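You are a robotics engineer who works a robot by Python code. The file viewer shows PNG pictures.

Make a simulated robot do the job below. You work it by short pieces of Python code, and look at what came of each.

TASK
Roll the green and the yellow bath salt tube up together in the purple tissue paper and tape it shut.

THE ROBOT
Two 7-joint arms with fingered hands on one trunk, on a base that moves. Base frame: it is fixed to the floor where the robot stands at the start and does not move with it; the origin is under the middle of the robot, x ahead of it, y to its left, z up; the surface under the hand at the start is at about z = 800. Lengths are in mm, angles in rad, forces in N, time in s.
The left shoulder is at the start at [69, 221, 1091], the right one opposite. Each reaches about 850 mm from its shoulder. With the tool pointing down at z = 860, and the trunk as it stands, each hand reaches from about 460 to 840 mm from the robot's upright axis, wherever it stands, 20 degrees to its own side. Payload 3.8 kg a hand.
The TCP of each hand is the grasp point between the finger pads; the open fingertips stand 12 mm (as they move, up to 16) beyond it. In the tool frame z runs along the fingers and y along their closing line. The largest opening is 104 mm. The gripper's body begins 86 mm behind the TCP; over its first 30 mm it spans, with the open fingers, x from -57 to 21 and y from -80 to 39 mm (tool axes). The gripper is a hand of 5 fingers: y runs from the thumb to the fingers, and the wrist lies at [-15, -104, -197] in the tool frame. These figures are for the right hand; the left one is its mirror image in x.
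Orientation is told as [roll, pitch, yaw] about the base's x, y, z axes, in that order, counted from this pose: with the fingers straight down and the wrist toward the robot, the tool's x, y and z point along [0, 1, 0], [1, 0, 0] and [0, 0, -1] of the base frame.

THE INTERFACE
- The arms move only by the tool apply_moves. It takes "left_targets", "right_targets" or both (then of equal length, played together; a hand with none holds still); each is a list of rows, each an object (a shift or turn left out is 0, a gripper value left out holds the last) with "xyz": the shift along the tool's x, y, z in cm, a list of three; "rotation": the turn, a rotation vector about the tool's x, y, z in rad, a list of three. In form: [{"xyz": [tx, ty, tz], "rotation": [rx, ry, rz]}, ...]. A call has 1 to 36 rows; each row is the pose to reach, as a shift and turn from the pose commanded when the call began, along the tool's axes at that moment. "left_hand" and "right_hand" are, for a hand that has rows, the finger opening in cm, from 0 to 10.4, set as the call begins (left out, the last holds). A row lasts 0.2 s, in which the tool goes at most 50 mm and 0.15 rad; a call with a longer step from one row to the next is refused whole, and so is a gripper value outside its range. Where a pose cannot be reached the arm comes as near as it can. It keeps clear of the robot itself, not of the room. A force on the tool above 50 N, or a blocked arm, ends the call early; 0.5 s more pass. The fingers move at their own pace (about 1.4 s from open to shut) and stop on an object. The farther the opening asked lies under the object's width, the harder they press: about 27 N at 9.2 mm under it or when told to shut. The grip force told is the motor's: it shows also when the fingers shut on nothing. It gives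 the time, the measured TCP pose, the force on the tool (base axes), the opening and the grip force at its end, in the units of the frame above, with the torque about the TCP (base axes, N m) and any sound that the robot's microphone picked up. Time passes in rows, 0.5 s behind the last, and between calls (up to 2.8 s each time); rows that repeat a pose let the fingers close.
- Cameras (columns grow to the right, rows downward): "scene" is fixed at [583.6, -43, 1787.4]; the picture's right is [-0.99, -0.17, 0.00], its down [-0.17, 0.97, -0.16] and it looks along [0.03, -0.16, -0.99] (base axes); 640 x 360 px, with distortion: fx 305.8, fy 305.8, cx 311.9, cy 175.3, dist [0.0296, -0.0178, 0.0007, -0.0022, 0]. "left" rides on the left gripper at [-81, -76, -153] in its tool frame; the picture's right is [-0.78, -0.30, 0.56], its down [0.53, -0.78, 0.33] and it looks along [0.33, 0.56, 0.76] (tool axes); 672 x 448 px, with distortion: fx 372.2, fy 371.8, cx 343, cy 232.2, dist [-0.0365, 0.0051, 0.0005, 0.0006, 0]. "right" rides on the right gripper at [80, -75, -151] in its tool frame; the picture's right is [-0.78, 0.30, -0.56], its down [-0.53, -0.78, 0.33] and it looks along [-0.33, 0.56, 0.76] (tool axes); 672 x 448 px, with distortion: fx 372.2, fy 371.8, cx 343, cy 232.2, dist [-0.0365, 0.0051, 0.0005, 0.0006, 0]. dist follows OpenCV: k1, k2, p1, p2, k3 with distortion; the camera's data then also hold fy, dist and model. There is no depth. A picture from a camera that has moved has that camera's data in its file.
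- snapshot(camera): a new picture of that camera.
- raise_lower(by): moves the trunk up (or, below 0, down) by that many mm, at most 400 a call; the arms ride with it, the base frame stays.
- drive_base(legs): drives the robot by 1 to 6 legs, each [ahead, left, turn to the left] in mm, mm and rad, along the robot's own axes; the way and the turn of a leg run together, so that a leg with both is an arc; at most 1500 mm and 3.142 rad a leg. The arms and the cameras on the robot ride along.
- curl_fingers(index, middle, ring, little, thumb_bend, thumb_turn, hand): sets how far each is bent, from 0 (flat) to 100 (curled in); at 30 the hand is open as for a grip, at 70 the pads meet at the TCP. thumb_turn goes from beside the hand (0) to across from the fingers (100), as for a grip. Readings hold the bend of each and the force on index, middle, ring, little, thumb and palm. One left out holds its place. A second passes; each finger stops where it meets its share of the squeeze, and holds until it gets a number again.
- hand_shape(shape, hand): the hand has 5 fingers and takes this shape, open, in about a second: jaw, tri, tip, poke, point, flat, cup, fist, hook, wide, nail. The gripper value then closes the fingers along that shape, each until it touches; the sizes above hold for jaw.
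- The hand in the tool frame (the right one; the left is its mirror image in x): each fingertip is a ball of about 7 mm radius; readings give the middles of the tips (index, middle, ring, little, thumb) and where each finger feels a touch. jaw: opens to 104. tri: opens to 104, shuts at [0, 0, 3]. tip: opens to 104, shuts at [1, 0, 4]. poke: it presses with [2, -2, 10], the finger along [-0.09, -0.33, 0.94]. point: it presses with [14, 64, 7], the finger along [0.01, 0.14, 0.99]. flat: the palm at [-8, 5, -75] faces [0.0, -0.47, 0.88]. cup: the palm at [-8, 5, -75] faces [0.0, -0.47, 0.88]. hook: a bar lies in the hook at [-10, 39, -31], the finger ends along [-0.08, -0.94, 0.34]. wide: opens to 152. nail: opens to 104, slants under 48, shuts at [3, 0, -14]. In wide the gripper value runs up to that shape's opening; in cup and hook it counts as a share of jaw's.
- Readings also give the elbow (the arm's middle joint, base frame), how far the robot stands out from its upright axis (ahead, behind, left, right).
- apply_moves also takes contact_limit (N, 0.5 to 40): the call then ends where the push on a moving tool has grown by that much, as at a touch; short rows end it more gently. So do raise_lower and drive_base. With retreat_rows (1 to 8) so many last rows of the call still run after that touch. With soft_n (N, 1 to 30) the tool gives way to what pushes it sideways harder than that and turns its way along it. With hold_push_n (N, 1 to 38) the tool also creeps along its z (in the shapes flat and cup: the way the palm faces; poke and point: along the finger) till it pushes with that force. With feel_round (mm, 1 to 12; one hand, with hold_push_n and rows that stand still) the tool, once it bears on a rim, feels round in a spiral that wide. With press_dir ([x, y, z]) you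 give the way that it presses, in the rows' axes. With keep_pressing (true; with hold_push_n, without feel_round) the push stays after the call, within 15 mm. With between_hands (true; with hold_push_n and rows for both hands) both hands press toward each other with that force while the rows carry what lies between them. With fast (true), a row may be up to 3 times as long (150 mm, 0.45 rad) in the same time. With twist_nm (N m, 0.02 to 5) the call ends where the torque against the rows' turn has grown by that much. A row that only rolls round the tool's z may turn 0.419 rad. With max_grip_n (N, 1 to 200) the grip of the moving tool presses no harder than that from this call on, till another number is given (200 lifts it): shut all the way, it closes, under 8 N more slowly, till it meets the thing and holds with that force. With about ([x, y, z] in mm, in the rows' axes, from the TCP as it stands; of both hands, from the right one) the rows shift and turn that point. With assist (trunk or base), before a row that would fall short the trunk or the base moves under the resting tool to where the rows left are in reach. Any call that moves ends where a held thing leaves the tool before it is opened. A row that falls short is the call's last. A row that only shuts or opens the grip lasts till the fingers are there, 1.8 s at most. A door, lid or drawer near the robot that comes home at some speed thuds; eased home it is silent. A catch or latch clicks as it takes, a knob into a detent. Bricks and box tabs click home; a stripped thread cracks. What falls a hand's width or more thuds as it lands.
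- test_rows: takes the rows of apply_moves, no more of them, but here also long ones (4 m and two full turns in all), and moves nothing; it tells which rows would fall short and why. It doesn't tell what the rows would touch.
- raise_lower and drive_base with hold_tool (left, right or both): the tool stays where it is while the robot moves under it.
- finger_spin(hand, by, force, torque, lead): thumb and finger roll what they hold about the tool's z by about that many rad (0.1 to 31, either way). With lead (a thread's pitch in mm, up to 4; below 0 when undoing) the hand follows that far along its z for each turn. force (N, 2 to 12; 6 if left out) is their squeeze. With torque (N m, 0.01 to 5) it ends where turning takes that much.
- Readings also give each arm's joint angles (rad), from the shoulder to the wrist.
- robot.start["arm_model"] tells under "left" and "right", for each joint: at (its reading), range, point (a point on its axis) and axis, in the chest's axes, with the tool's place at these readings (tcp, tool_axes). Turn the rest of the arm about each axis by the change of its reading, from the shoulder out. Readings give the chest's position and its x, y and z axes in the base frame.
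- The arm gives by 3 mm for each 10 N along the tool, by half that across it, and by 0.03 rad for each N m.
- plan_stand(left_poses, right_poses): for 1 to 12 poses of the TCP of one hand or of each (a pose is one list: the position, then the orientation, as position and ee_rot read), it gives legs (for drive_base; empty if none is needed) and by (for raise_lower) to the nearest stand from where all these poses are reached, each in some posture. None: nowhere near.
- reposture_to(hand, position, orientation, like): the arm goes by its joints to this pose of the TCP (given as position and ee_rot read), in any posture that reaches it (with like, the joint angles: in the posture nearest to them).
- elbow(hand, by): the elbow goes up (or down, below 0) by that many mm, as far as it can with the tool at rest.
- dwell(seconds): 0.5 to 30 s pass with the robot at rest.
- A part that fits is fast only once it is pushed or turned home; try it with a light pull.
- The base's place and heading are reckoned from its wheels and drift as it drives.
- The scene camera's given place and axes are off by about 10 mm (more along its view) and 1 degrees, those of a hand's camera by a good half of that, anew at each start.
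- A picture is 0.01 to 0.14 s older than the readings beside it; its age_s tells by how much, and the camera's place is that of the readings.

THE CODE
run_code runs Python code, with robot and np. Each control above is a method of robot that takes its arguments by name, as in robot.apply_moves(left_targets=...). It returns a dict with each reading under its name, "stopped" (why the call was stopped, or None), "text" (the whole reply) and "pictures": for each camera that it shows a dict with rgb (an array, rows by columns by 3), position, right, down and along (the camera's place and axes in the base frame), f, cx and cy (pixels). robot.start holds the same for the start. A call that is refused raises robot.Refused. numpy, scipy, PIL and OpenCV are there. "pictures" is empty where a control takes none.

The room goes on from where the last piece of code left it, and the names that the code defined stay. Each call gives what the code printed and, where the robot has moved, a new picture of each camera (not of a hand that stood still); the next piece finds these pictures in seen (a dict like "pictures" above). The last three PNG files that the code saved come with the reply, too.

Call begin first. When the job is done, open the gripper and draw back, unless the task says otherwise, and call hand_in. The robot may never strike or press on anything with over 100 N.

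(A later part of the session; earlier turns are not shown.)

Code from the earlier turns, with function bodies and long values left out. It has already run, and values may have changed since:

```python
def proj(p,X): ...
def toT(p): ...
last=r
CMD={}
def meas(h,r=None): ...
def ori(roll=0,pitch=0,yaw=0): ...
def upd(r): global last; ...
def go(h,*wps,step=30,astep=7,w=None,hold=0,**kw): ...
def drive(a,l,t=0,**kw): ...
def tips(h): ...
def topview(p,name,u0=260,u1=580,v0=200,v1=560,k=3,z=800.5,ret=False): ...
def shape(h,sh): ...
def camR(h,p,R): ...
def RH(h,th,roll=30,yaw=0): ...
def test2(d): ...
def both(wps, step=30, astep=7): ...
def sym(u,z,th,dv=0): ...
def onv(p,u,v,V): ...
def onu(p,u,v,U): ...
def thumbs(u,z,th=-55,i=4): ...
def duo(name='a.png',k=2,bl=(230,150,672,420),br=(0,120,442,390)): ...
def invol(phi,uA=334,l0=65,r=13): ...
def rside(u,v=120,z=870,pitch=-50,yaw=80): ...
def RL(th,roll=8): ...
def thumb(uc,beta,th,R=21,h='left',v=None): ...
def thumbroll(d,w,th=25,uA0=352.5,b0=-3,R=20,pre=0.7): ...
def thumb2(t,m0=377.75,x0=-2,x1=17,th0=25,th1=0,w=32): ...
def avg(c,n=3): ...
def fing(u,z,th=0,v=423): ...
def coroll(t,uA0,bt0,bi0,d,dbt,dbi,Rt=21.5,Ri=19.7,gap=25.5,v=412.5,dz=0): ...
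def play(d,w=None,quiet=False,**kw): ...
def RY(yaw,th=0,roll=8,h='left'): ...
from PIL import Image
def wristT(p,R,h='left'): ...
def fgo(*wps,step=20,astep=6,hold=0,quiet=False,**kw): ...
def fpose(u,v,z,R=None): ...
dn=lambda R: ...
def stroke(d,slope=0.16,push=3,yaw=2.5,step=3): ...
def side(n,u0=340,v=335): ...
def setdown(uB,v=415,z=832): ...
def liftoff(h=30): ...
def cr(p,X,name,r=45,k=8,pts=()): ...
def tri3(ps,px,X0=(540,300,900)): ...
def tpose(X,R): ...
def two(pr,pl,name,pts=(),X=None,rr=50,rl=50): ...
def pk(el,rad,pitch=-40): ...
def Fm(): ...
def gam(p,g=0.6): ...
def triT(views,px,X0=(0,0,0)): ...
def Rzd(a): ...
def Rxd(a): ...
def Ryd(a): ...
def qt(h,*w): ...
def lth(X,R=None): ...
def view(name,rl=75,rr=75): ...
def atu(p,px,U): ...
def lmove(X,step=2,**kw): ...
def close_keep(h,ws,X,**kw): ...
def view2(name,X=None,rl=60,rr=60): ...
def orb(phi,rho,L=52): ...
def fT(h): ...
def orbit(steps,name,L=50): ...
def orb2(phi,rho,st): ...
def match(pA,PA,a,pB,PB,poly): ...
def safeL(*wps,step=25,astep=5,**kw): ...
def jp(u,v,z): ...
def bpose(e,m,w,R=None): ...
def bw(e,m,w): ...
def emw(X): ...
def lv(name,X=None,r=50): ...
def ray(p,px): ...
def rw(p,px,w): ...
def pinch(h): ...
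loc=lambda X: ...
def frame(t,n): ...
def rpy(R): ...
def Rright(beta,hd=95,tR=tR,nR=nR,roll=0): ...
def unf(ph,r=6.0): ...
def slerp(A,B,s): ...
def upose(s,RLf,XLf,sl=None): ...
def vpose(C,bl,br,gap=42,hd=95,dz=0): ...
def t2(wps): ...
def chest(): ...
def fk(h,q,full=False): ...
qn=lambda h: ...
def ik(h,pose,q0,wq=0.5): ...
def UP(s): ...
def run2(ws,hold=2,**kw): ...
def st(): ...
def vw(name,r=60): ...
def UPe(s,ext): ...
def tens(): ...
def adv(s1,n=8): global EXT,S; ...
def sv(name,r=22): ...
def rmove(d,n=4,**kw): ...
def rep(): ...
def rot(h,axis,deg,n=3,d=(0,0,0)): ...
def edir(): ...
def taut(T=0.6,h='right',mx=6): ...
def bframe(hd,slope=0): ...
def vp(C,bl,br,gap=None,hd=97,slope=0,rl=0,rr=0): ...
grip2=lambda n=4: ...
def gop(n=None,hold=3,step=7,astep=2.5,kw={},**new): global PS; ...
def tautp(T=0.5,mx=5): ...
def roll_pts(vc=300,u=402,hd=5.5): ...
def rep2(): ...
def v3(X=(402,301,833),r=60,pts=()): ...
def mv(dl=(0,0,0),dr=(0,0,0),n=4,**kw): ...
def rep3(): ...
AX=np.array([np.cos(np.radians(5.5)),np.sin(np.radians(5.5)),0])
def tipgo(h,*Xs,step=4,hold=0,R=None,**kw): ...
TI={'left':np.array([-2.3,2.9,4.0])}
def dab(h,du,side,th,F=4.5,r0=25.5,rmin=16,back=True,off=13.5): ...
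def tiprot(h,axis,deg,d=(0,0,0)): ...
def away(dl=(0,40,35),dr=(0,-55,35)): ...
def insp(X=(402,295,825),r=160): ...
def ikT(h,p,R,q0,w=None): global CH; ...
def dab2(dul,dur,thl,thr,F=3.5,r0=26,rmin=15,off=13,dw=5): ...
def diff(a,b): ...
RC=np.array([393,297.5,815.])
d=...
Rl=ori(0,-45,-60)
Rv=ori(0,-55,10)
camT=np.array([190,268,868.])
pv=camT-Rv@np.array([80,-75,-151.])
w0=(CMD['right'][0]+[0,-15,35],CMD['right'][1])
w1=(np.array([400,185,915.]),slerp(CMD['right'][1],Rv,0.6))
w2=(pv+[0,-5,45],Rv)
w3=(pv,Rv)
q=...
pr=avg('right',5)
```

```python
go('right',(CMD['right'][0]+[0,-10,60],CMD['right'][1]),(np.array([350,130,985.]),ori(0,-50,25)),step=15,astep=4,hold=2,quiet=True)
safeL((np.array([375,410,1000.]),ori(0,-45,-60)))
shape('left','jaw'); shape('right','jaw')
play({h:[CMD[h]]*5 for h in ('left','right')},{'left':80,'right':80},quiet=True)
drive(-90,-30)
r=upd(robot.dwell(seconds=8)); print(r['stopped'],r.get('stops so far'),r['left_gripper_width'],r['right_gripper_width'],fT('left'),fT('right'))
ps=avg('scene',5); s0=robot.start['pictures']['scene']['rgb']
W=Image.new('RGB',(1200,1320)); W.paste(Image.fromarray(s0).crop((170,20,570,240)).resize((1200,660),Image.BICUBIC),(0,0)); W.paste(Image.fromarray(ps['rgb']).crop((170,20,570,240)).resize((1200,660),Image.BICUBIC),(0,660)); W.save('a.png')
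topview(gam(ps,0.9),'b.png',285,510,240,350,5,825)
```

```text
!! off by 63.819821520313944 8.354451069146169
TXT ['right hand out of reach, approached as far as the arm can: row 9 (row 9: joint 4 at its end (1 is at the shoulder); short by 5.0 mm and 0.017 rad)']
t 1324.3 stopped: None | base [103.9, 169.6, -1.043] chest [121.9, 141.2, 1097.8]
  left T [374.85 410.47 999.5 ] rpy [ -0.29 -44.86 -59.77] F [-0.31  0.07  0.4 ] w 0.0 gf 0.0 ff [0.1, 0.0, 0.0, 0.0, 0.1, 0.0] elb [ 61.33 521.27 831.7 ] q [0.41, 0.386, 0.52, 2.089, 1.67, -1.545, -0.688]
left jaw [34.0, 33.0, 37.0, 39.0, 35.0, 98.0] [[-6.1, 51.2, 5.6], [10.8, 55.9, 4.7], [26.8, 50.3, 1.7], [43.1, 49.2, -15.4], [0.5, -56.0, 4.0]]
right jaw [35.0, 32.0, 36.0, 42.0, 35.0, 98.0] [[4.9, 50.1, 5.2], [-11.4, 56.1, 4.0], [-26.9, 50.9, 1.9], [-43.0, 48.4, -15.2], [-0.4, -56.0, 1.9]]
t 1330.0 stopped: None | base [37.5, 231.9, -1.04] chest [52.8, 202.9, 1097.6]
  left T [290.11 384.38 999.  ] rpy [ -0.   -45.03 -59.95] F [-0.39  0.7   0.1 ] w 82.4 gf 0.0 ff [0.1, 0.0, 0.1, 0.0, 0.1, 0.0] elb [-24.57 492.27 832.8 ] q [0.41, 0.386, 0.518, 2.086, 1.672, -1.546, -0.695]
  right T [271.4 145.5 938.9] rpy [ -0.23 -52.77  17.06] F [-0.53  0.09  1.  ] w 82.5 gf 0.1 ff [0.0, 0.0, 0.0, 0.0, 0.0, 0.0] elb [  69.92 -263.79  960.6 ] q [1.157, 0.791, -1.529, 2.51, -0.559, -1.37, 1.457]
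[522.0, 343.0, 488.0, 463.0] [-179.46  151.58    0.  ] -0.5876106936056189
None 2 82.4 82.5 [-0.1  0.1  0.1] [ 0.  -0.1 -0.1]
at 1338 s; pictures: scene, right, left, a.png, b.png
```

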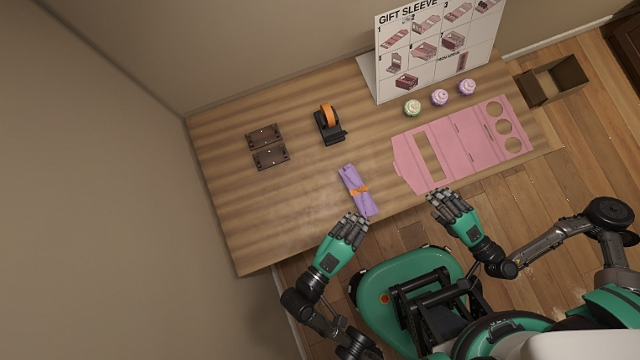

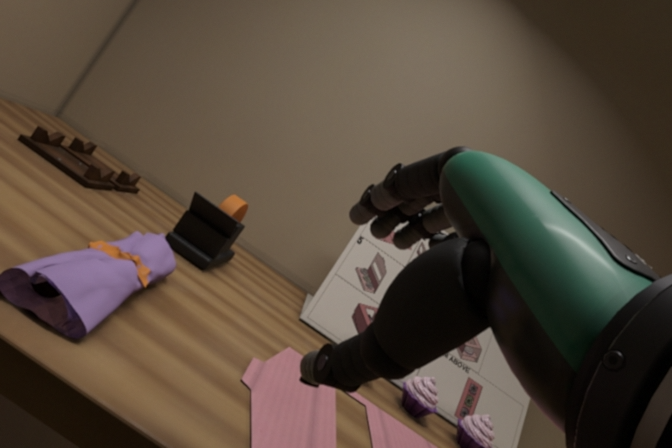

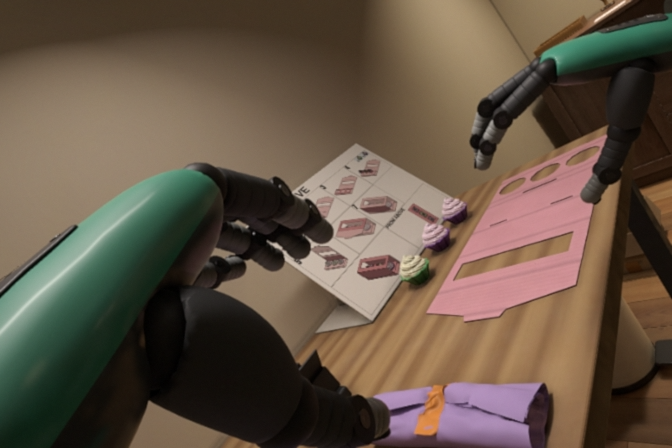

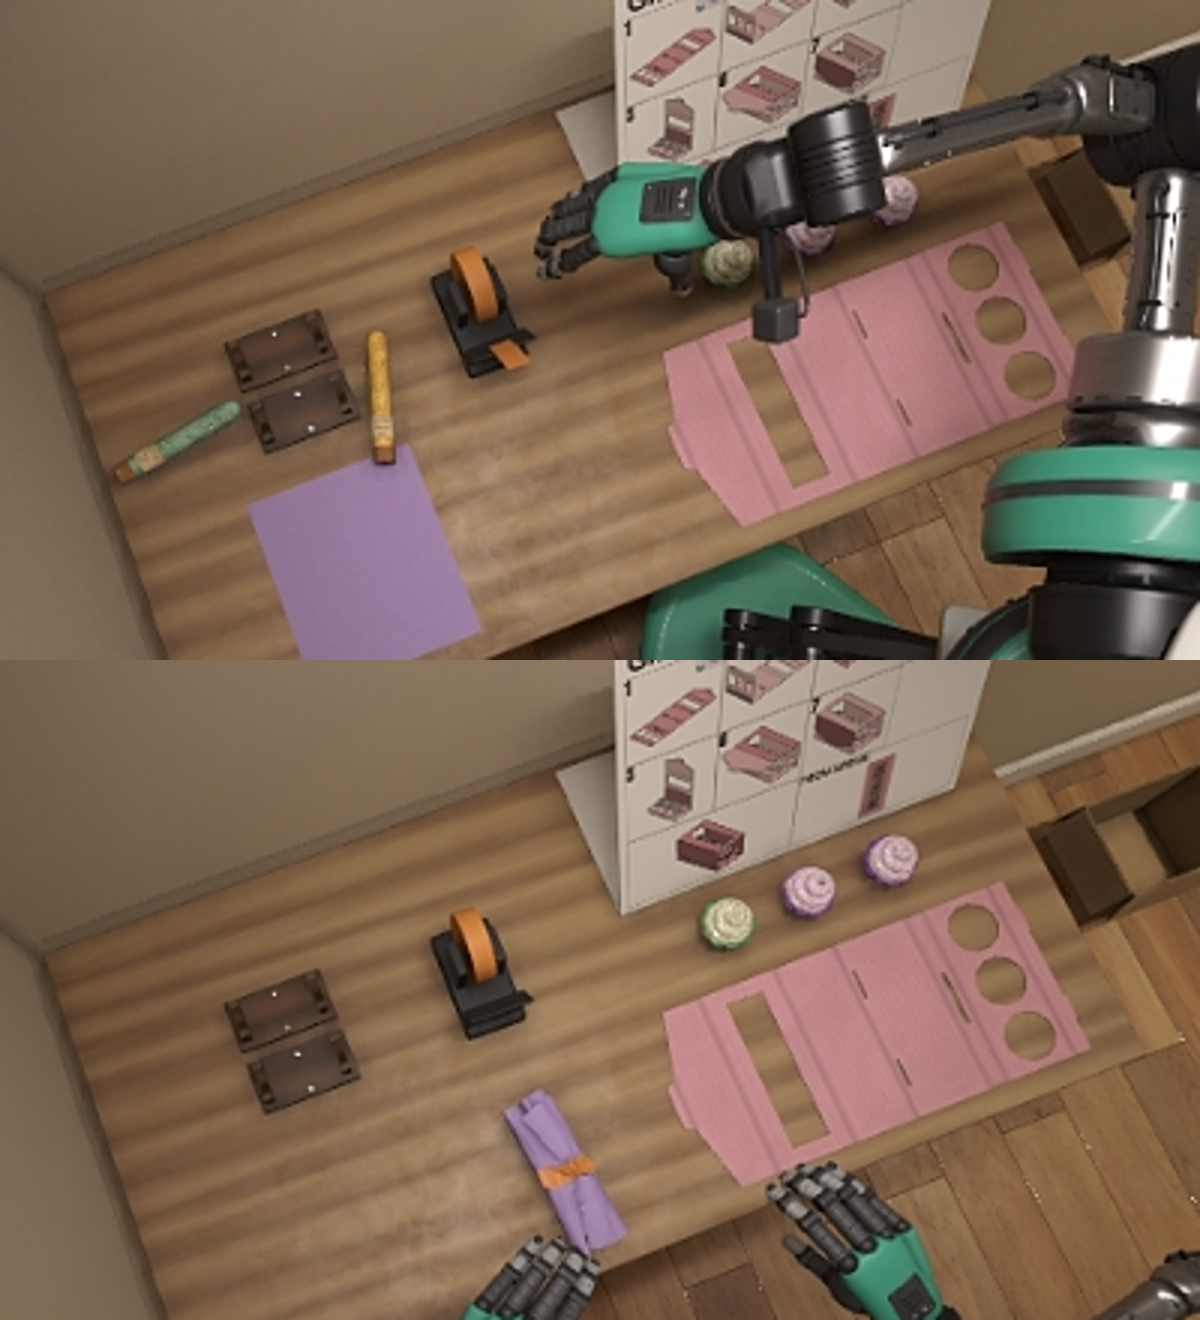

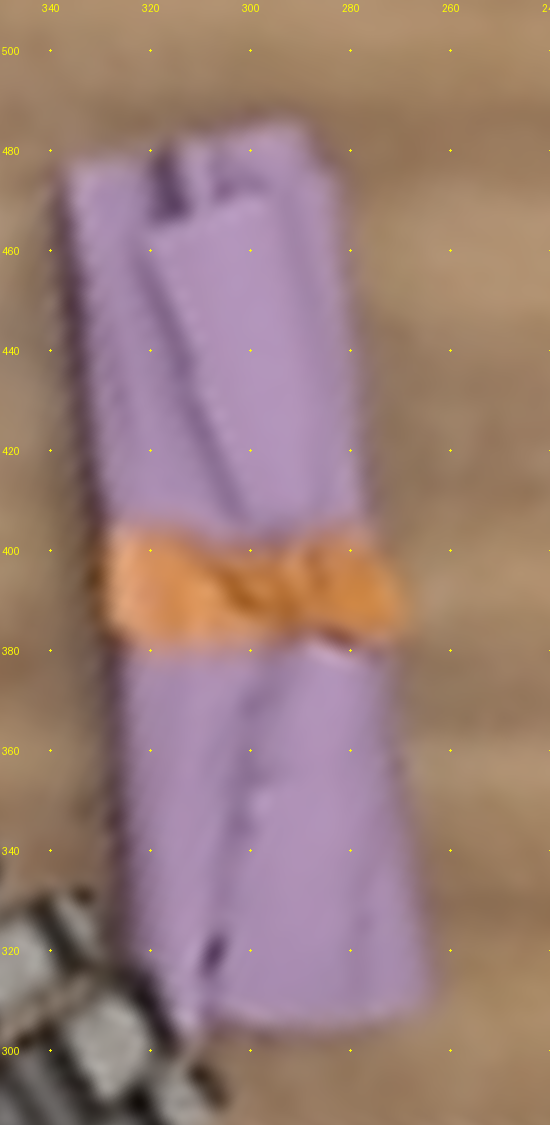

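```python
for nm,px in (('cork of left tube',(147,241)),('bottom of right tube',(203,270))):
    C,d=ray(pr,px); print(nm,[(C+d*(z-C[2])/d[2]).round() for z in (812,814,816)])
p0=dict(ps); 
def onz(px,z=812):
    C,d=ray(p0,px); return C+d*(z-C[2])/d[2]
f=lambda x,y:(170+x/3-0.33,20+y/3-0.33)
print('yellow length',np.linalg.norm(onz(f(376,331))-onz(f(385,463))),'green length',np.linalg.norm(onz(f(240,407))-onz(f(116,476))))
print('paper sides',np.linalg.norm(onz(f(248,508),800)-onz(f(408,446),800)),np.linalg.norm(onz(f(408,446),800)-onz(f(481,630),800)))
print(tips('left').round(),tips('right').round())
```

```text
cork of left tube [array([339., 311., 812.]), array([332., 309., 814.]), array([326., 308., 816.])]
bottom of right tube [array([347., 285., 812.]), array([340., 285., 814.]), array([333., 284., 816.])]
yellow length 150.1754593008947 green length 152.1264920095596
paper sides 187.79045940506776 215.51484089752122
[[ 302.  350. 1030.]
 [ 317.  358. 1030.]
 [ 329.  368. 1032.]
 [ 338.  385. 1043.]
 [ 274.  412.  963.]] [[300. 160. 974.]
 [305. 144. 975.]
 [306. 129. 976.]
 [300. 109. 987.]
 [247. 138. 899.]]
at 1338 s; pictures: none, as the robot has not moved
```

```python
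play({'left':[CMD['left']]*5},{'left':20},quiet=True)
drive(88,28)
Rq=ori(0,-22,-88); camT=np.array([505,420,1070.]); pq=camT-Rq@np.array([-81,-76,-153.]); print(pq,pq+Rq@[15,-104,-197])
wq=[(np.array([480,360,1000.]),ori(0,-35,-75)),(pq,Rq)]
q=qn('left')
for w in wq:
    q,e,pts=ikT('left',*w,q); print(q,round(e,2),pts[3].round())
print(qt('left',*wq))
for px in ((378,104),(355,57),(327,103),(378,15)):
    C,d=ray(ps,px); print(px,[(C+d*(z-C[2])/d[2]).round() for z in (800,900,1050)])
```

```text
t 1341.6 stopped: None | base [104.1, 170.3, -1.048] chest [119.0, 143.5, 1096.8]
  left T [374.93 408.67 999.8 ] rpy [  0.06 -44.92 -60.06] F [-0.1  -0.17  0.2 ] w 19.4 gf 0.0 ff [0.1, 0.0, 0.0, 0.1, 0.1, 0.1] elb [ 60.83 520.05 834.7 ] q [0.41, 0.386, 0.518, 2.086, 1.672, -1.546, -0.695]
  right T [356.05 172.8  941.9 ] rpy [ -0.23 -52.88  17.17] F [-0.87  0.29  0.4 ] w 82.5 gf 0.0 ff [0.0, 0.1, 0.0, 0.0, 0.0, 0.0] elb [ 158.04 -236.94  955.6 ] q [1.157, 0.791, -1.529, 2.51, -0.559, -1.37, 1.457]
[512.0, 360.0, 488.0, 463.0] [-92.36 176.94   0.  ] -1.0459769297102781
[590.41 295.12 956.61] [ 599.46  465.77 1100.31]
[ 0.95  0.29  0.21  1.53  1.43 -1.79 -0.86] 0.01 [191. 482. 903.]
[ 1.68  0.11  0.12  0.23  0.93 -1.71 -1.51] 0.35 [ 272.  429. 1089.]
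every row is in reach
(378, 104) [array([644., 116., 800.]), array([613., 152., 900.]), array([ 567.,  207., 1050.])]
(355, 57) [array([834., 122., 800.]), array([784., 158., 900.]), array([ 709.,  211., 1050.])]
(327, 103) [array([711., 278., 800.]), array([674., 298., 900.]), array([ 618.,  328., 1050.])]
(378, 15) [array([954., -18., 800.]), array([892.,  32., 900.]), array([ 799.,  106., 1050.])]
at 1342 s; pictures: scene, right, left
```

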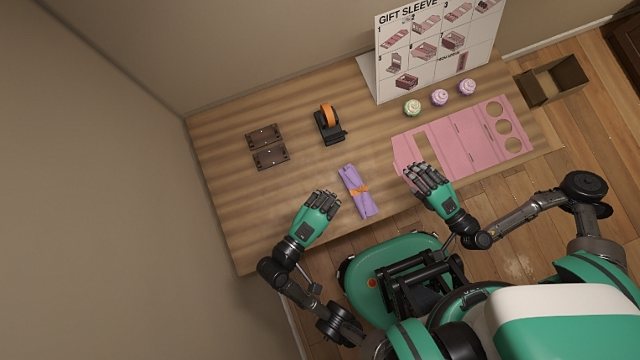

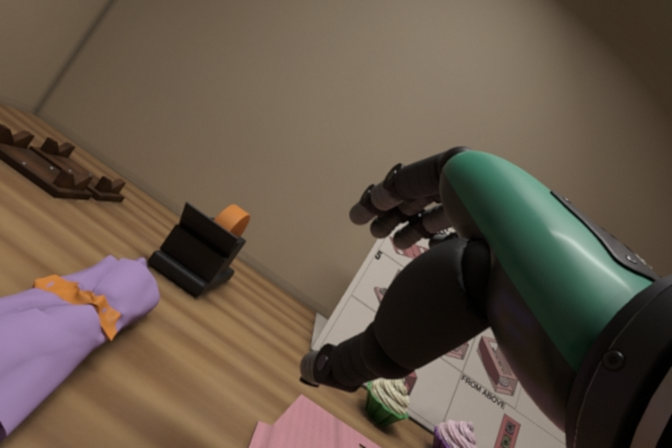

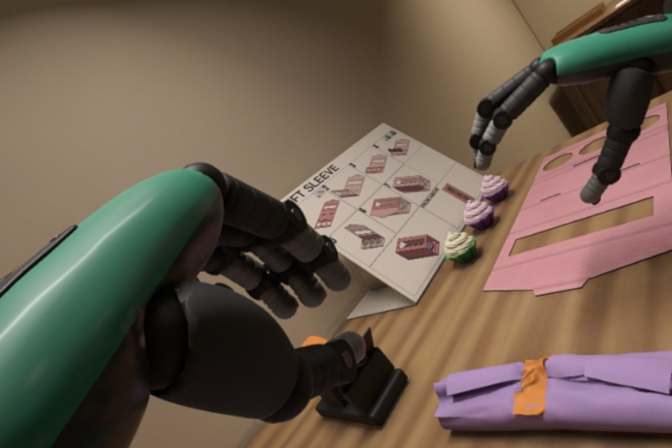

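```python
camT=np.array([495,420,1072.]); pq=camT-Rq@np.array([-81,-76,-153.])
safeL((np.array([480,360,1000.]),ori(0,-35,-75)),(pq,Rq))
pl=avg('left',6); cr(gam(pl,0.65),(478,310,818),'a.png',r=60,k=8,pts=[(480,323,814),(490,324,814),(480,298,814),(490,299,814)]); print(proj(pl,(478,310,818)))
```

```text
t 1345.9 stopped: None | base [104.1, 170.3, -1.048] chest [119.1, 142.4, 1097.8]
  left T [580.42 297.1  957.  ] rpy [ -0.   -22.29 -87.91] F [ 0.02  0.22 -1.  ] w 19.4 gf 0.0 ff [0.0, 0.0, 0.0, 0.1, 0.0, 0.0] elb [ 268.94  450.31 1040.  ] q [1.513, 0.227, -0.3, 0.567, 1.412, -1.698, -1.33]
[[640.72 371.08]]
at 1346 s; pictures: scene, left, a.png
```

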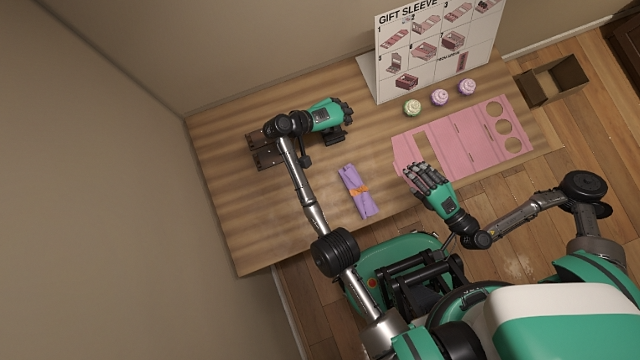

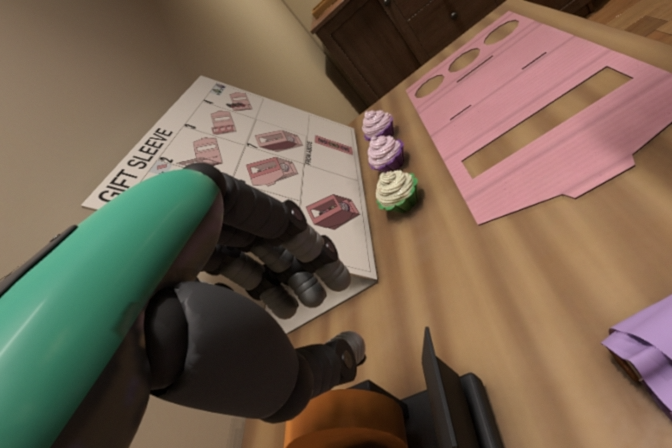

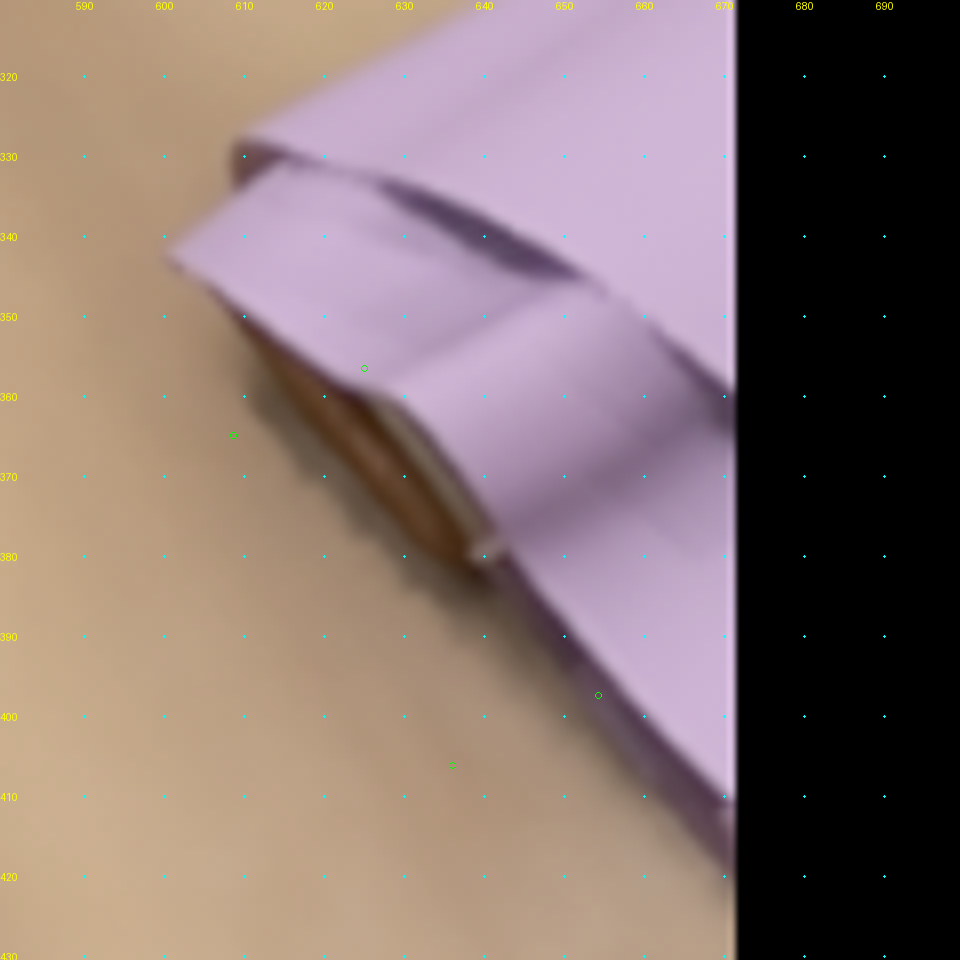

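```python
RH_=ori(0,-48,-42)
safeL((np.array([480,360,1000.]),ori(0,-35,-75)),(np.array([390,350,930.]),ori(0,-45,-55)))
shape('left','poke'); shape('right','poke'); grip2()
TI['left']=np.array([-2.3,2.0,4.0]); TI['right']=np.array([2.0,3.5,4.2])
safeL((np.array([372,310,865.])-RH_@TI['left'],RH_))
RP=ori(0,8,6)
wr=[(np.array([430,200,960.]),ori(0,-25,12)),(np.array([497,270,930.])-RP@TI['right'],RP),(np.array([499,302,880.])-RP@TI['right'],RP),(np.array([499,302,813.])-RP@TI['right'],RP)]
q=qn('right')
for w in wr:
    q,e,pts=ikT('right',*w,q); print(q,round(e,2),pts[3].round(),pts[5].round(),camR('right',*w).round())
print(qt('right',*wr)); print(tips('left').round(),camR('left',*CMD['left']))
for px in ((486,420),(425,330),(462,378),(500,447)):
    C,d=ray(pl,px); print(px,[(C+d*(z-C[2])/d[2]).round() for z in (805,850,880)])
```

```text
t 1350.1 stopped: None | base [104.1, 170.3, -1.048] chest [118.9, 142.0, 1097.8]
  left T [389.61 351.55 929.8 ] rpy [  0.11 -45.21 -54.85] F [-0.17  0.1   0.7 ] w 19.4 gf 0.1 ff [0.1, 0.1, 0.0, 0.0, 0.0, 0.1] elb [  9.91 487.53 811.2 ] q [0.208, 0.281, 0.36, 2.18, 1.494, -1.299, -0.805]
left poke [66.0, 90.0, 93.0, 92.0, 100.0, 95.0] [[-0.6, 6.1, 4.7], [8.3, -3.5, -41.8], [24.7, -7.2, -51.0], [40.4, -9.0, -55.5], [-10.1, 1.4, -39.7]]
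right poke [67.0, 92.0, 93.0, 93.0, 100.0, 97.0] [[1.9, 7.1, 5.2], [-8.9, -3.0, -45.7], [-24.6, -6.4, -51.2], [-39.4, -8.8, -57.4], [9.6, -0.2, -39.2]]
t 1355.9 stopped: None | base [104.1, 170.3, -1.048] chest [119.7, 142.2, 1097.6]
  left T [370.64 316.28 865.9 ] rpy [  0.34 -47.9  -42.18] F [-0.03 -0.45  0.2 ] w 0.1 gf 0.1 ff [0.0, 0.0, 0.1, 0.0, 0.0, 0.0] elb [-95.55 470.05 816.8 ] q [-0.162, 0.227, 0.211, 2.328, 1.351, -0.852, -0.922]
[ 1.44  0.51 -1.26  2.17  0.36 -1.52  1.23] 0.01 [ 230. -168. 1010.] [ 259.  148. 1095.] [ 284.  251. 1065.]
[ 1.63  0.04 -1.21  1.27  0.88 -1.59  0.98] 0.01 [ 267.  -33. 1057.] [ 420.  245. 1145.] [ 433.  342. 1095.]
[ 1.58 -0.06 -1.27  1.16  0.82 -1.5   1.01] 0.0 [ 262.   -5. 1039.] [ 422.  277. 1095.] [ 435.  374. 1045.]
[ 1.48 -0.05 -1.34  1.14  0.76 -1.39  1.04] 0.0 [ 255.   -6. 1010.] [ 422.  277. 1028.] [435. 374. 978.]
every row is in reach
[[371. 312. 865.]
 [349. 348. 895.]
 [353. 365. 897.]
 [358. 378. 901.]
 [343. 333. 891.]] [196.12 363.81 911.49]
(486, 420) [array([574., 299., 805.]), array([560., 318., 850.]), array([551., 331., 880.])]
(425, 330) [array([600., 211., 805.]), array([582., 245., 850.]), array([569., 268., 880.])]
(462, 378) [array([581., 265., 805.]), array([566., 290., 850.]), array([556., 307., 880.])]
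(500, 447) [array([571., 318., 805.]), array([558., 334., 850.]), array([549., 344., 880.])]
at 1356 s; pictures: scene, right, left
```

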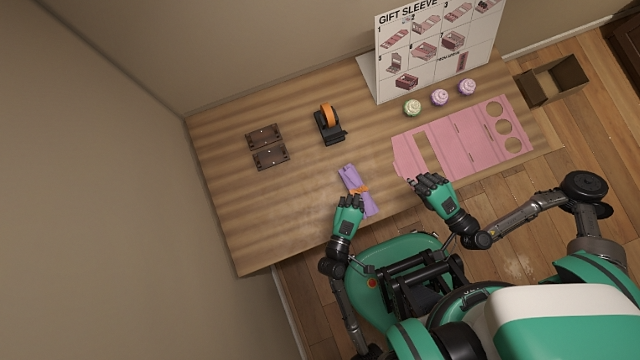

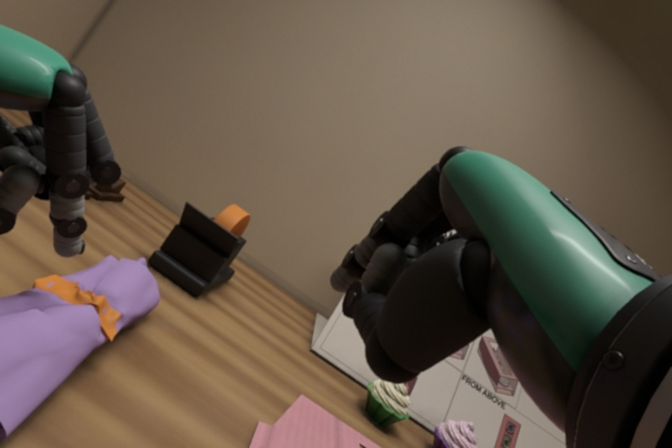

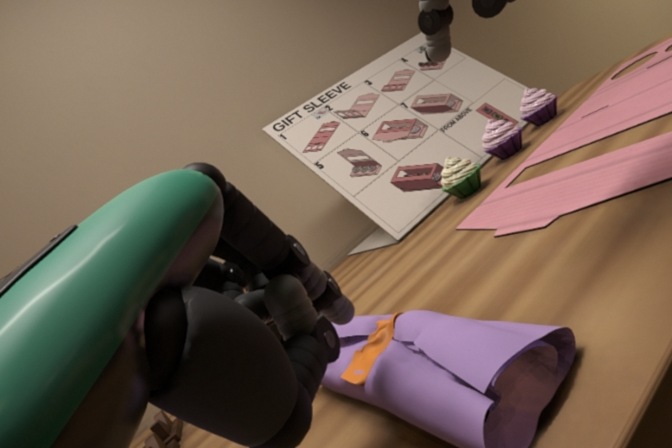

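```python
RP=ori(0,4,6)
wr=[(np.array([430,200,960.]),ori(0,-25,12)),(np.array([490,270,930.])-RP@TI['right'],RP),(np.array([498,302,880.])-RP@TI['right'],RP),(np.array([498,302,848.])-RP@TI['right'],RP)]
for w in wr:
    r=go('right',w,step=12,astep=4,hold=2,quiet=True)
    print(r['stopped'],tips('right')[0],fT('right'),qn('right'))
    if r['stopped'] or np.linalg.norm(meas('right')[0]-w[0])>8: break
pr=avg('right',4); cr(gam(pr,0.7),(480,310,830),'a.png',r=80,k=6,pts=[(483,301,814),(480,323,814),(483,301,829),(480,323,829),(498,302,813),tips('right')[0]]);
```

```text
None [435.48 202.98 956.68] [ 0.4  0.3 -0.3] [ 1.38  0.5  -1.2   2.16  0.33 -1.53  1.18]
None [489.79 269.99 929.97] [ 0.4 -0.  -0. ] [ 1.53  0.04 -1.12  1.38  0.72 -1.64  0.98]
None [498.09 302.45 879.87] [ 1.1  0.5 -0.1] [ 1.5  -0.04 -1.21  1.24  0.68 -1.52  1.01]
None [497.78 301.94 846.67] [ 0.4 -0.2 -0.2] [ 1.49 -0.02 -1.29  1.23  0.7  -1.45  1.06]
at 1363 s; pictures: scene, right, a.png
```

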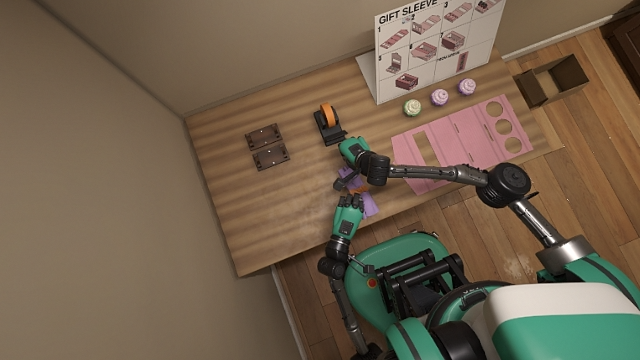

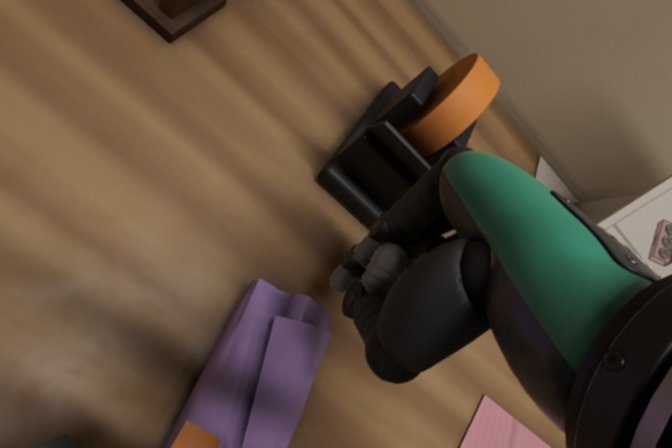

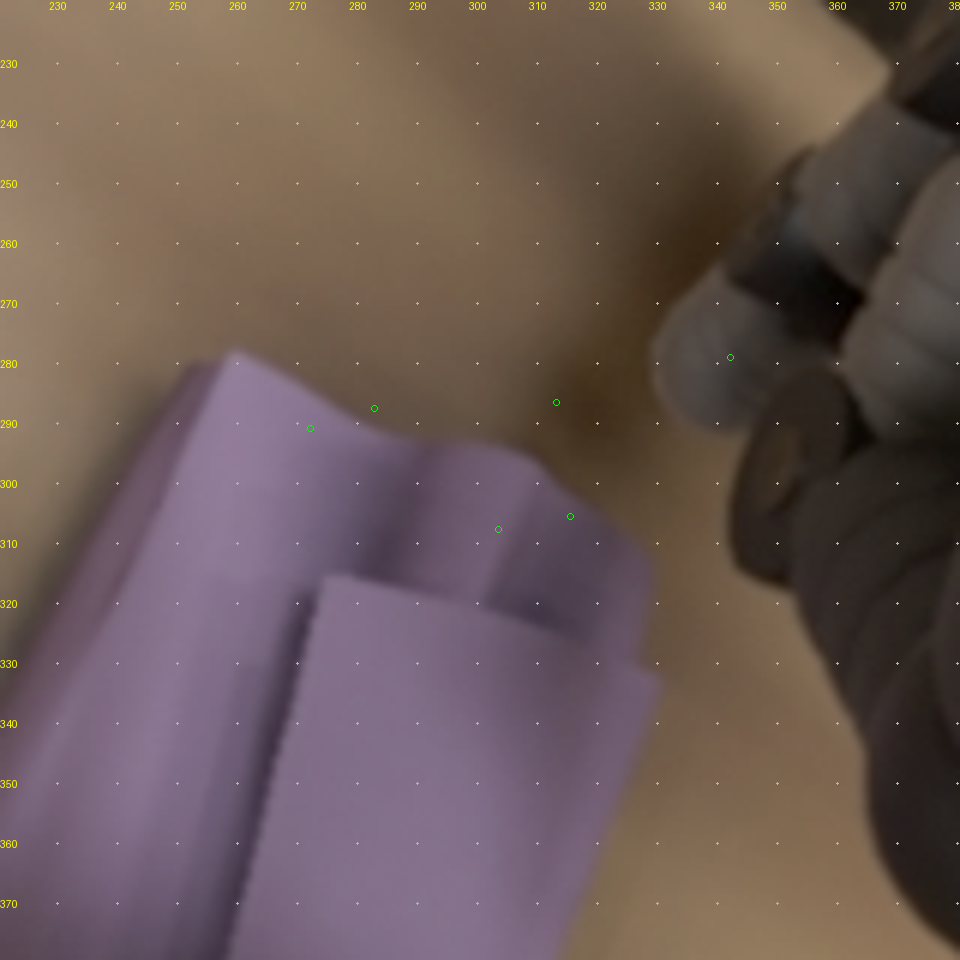

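```python
def hold_left(X,F=3):
    tipgo('left',(X[0],X[1],845),(X[0],X[1],838),step=5); z=836.5
    while z>829:
        tipgo('left',(X[0],X[1],z),hold=2)
        if fT('left')[2]>F-0.6: break
        z-=0.7
    print('hold',z,fT('left'),tips('left')[0])
hold_left((388,309.5))
r=tipgo('right',(498,302,813),step=3,hold=2,contact_limit=2.5); print(r['stopped'],tips('right')[0],fT('right'))
if not r['stopped']:
    for s in np.arange(1.5,12,1.5):
        tipgo('right',np.array([498,302,813])-AX*s,hold=2); f=fT('right'); print(s,tips('right')[0],f,fT('left'))
        if f[0]>0.8: break
pr=avg('right',4); cr(gam(pr,0.6),(480,310,820),'a.png',r=60,k=8,pts=[(483,301,814),(483,301,829),tips('right')[0]]);
```

```text
hold 832.9999999999998 [-0.1 -0.1  2.9] [388.23 313.34 832.45]
None [498.23 303.07 811.77] [-0.2  0.1 -0. ]
1.5 [496.52 302.35 812.47] [ 0.3  0.  -0.2] [-0.7  0.1  2.4]
3.0 [495.57 301.17 812.47] [-0.5 -0.2  0.1] [-0.6  0.2  1.6]
4.5 [493.96 302.37 812.47] [ 0.2  0.1 -0.1] [-0.3 -0.3  1. ]
6.0 [492.48 301.85 812.57] [0.4 0.1 0.1] [-0.7 -0.2  0.8]
7.5 [490.27 302.83 811.77] [ 0.3 -0.3  0. ] [-0.5 -0.1  0.9]
9.0 [487.58 299.29 812.66] [0.  0.2 0.3] [-0.8  0.   0.6]
10.5 [486.28 299.26 814.26] [ 0.5 -0.  -0.2] [-0.2  0.5  0.8]
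at 1379 s; pictures: scene, right, left, a.png
```

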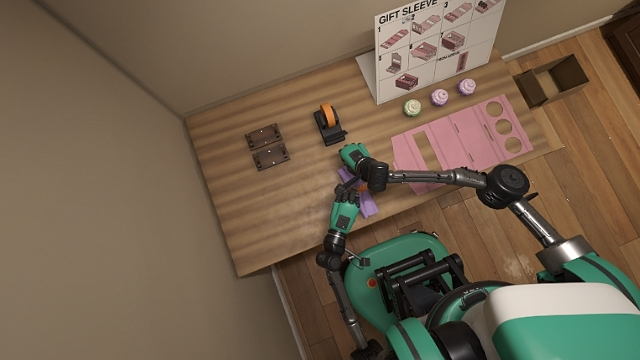

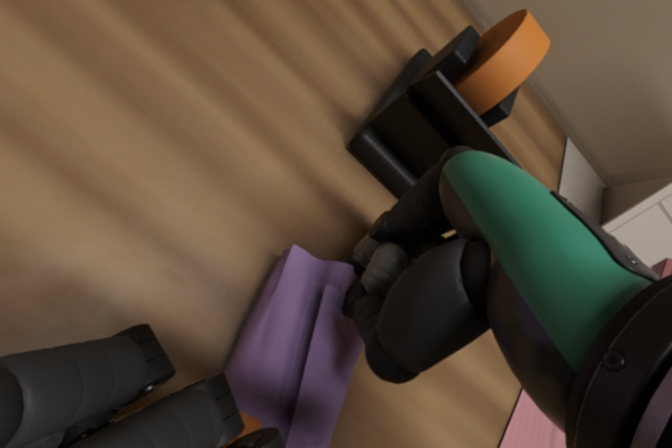

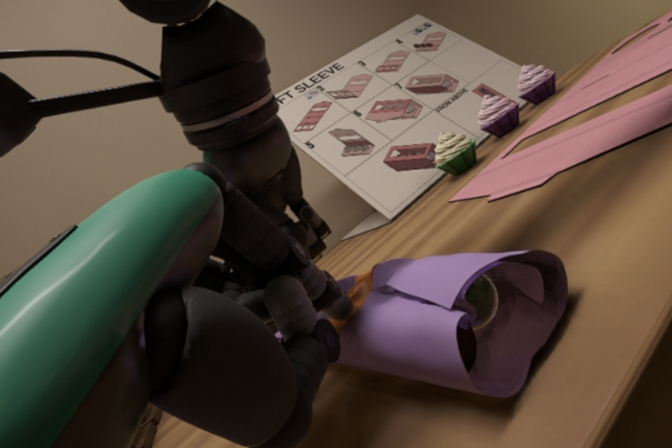

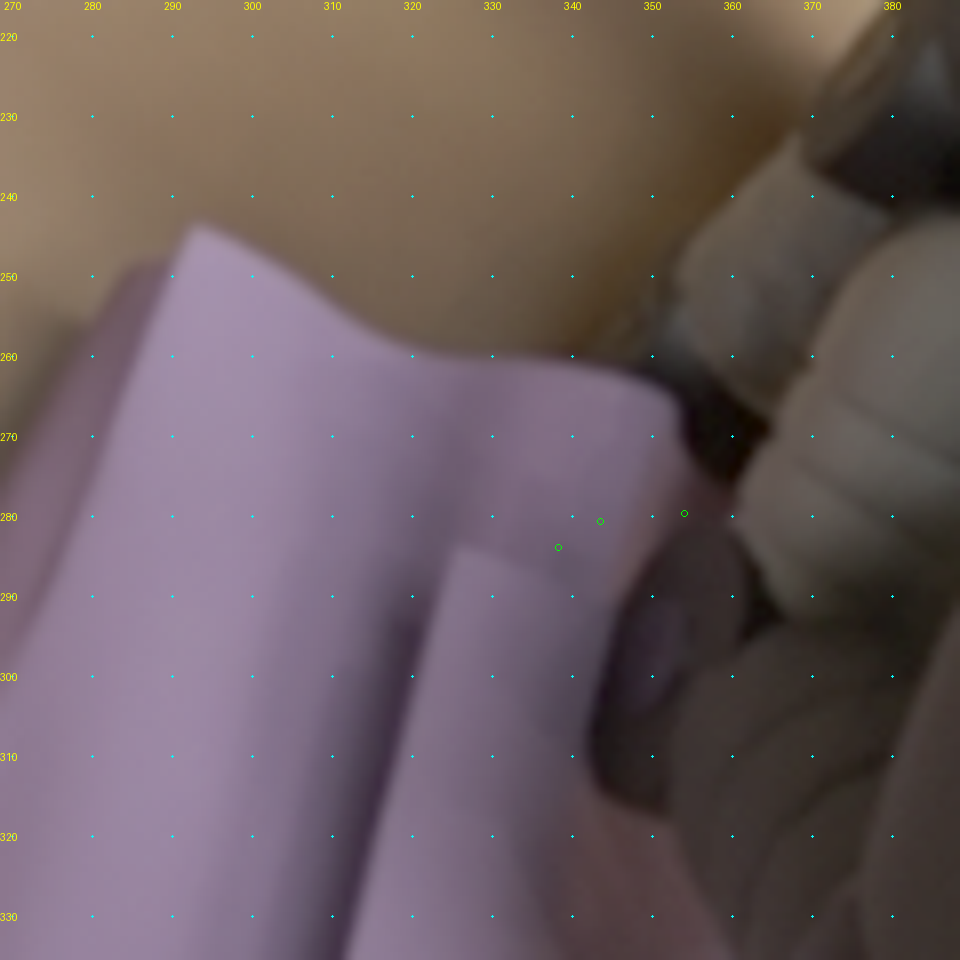

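```python
pa=avg('left',4); pra=pr
for s in (12,13.5):
    tipgo('right',np.array([498,301,813])-AX*s,hold=3); print(s,tips('right')[0],fT('right'),fT('left'),last['right_finger forces'])
pb=avg('left',4); pr=avg('right',4)
W=Image.new('RGB',(1400,700))
for i,p in enumerate((pa,pb)): W.paste(cr(gam(p,0.55),(320,292,818),None,r=87,k=4),(700*i,0))
W.save('a.png'); cr(gam(pr,0.6),(480,310,820),'b.png',r=60,k=8,pts=[(483,301,814),(483,301,829),tips('right')[0]]);
```

```text
12 [485.9  299.6  813.06] [-0.4  0.1  0.3] [-0.1  0.2  0.9] [0.1, 0.0, 0.1, 0.0, 0.0, 0.0]
13.5 [483.34 297.87 812.56] [0.1 0.4 0. ] [-0.3  0.   1.2] [0.1, 0.0, 0.0, 0.1, 0.0, 0.0]
at 1381 s; pictures: scene, a.png, b.png
```

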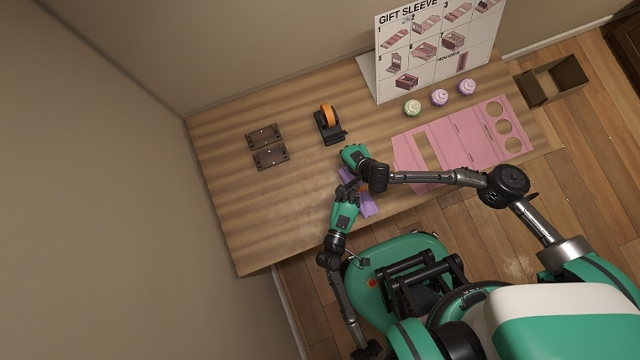

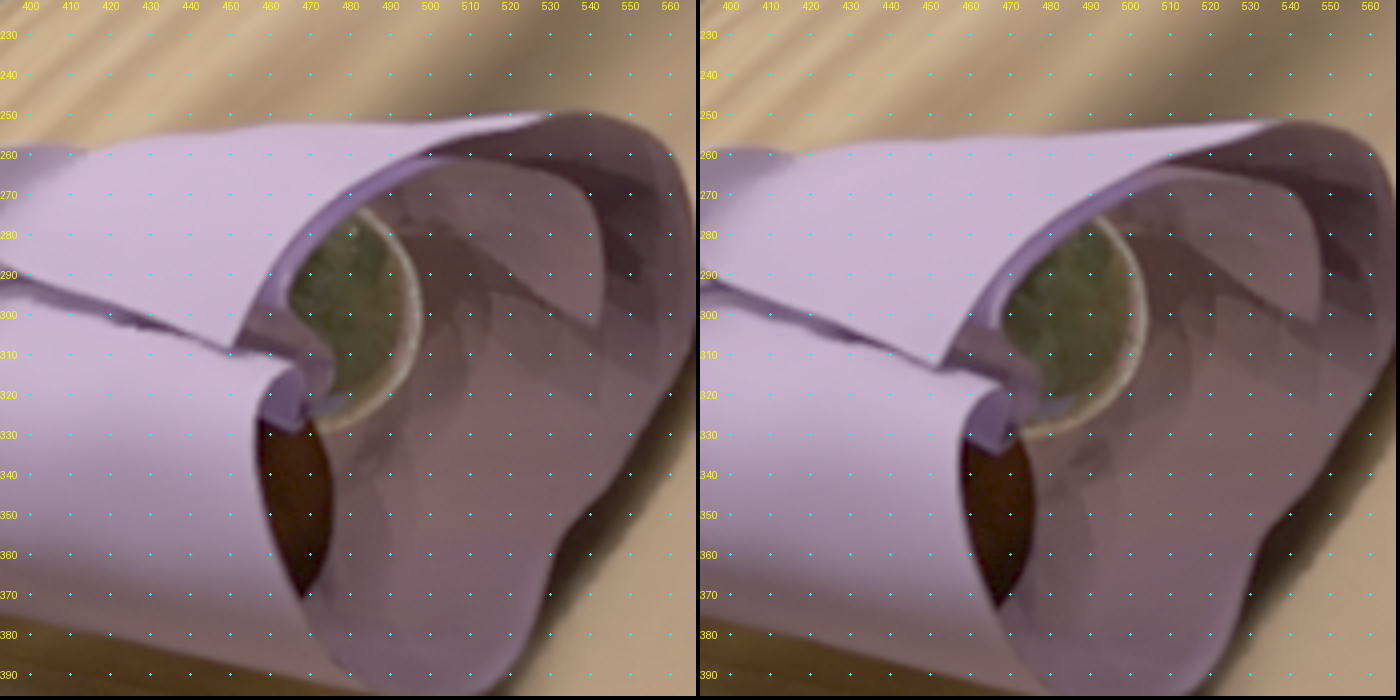

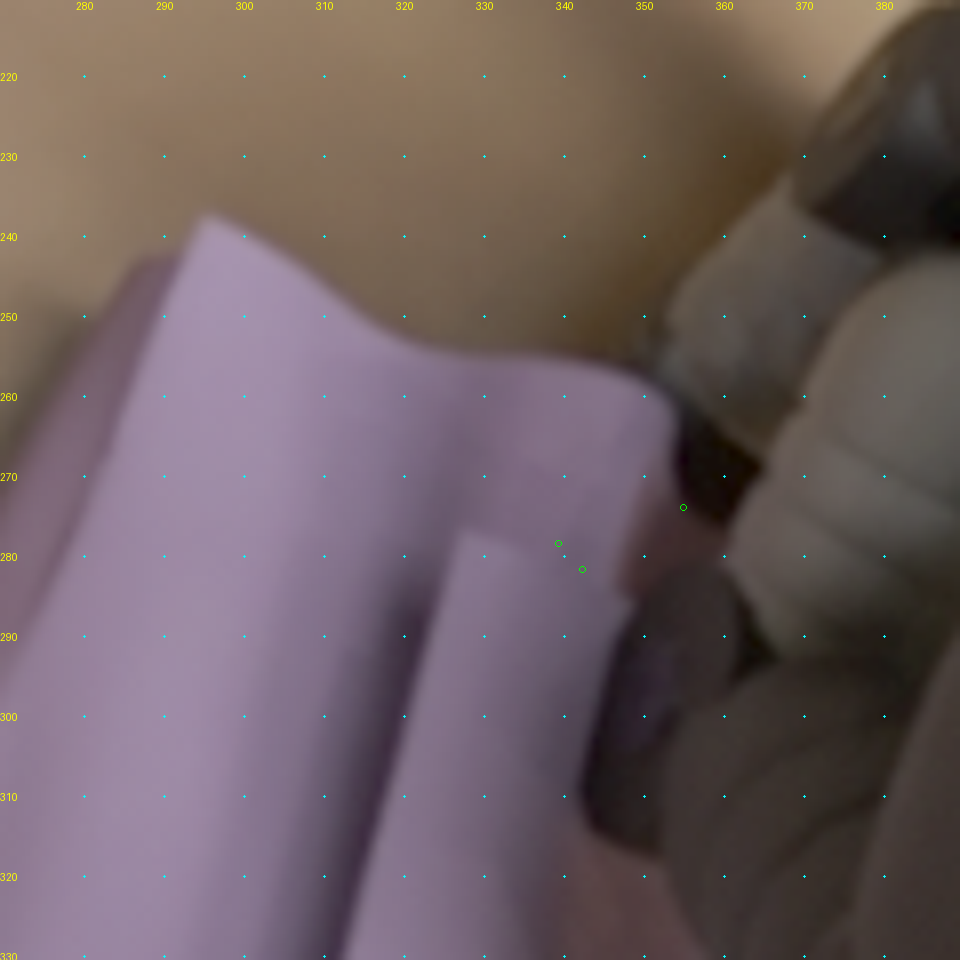

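```python
tipgo('right',np.array([498,300.5,813])-AX*15.5,hold=3); print(tips('right')[0],fT('right'))
tipgo('right',(490,300,813),(498,301,813),step=2,hold=2)
tipgo('left',(388,309.5,846),step=2,hold=2)
pa=avg('left',4)
tipgo('right',(496,323,814),step=3,hold=2); print(tips('right')[0],fT('right'))
pr=avg('right',4); cr(gam(pr,0.6),(480,310,820),'b.png',r=60,k=8,pts=[(480,322,814),(480,322,829),tips('right')[0]])
for s in (4,7,10,12.5,15):
    tipgo('right',np.array([496,323,814])-AX*s,step=1.5,hold=3); f=fT('right'); print(s,tips('right')[0],f)
    if np.linalg.norm(f)>2: break
pb=avg('left',4); pr=avg('right',4)
W=Image.new('RGB',(1400,700))
for i,p in enumerate((pa,pb)): W.paste(cr(gam(p,0.55),(320,292,818),None,r=87,k=4),(700*i,0))
W.save('a.png'); cr(gam(pr,0.6),(480,310,820),'c.png',r=60,k=8,pts=[(480,322,814),(480,322,829),tips('right')[0]]);
```

```text
[481.95 297.31 813.66] [ 0.3 -0.2 -0.2]
[495.89 322.61 814.23] [ 0.1  0.  -0.5]
4 [491.86 322.7  813.03] [ 0.   0.  -0.3]
7 [489.41 321.14 813.13] [-0.1 -0.1  0.3]
10 [485.82 320.89 814.35] [-0.1  0.   0. ]
12.5 [483.51 320.53 813.05] [0.4 0.  0.7]
15 [478.6  321.2  813.29] [ 0.4 -0.1  0. ]
at 1395 s; pictures: scene, right, left, b.png, a.png, c.png
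```

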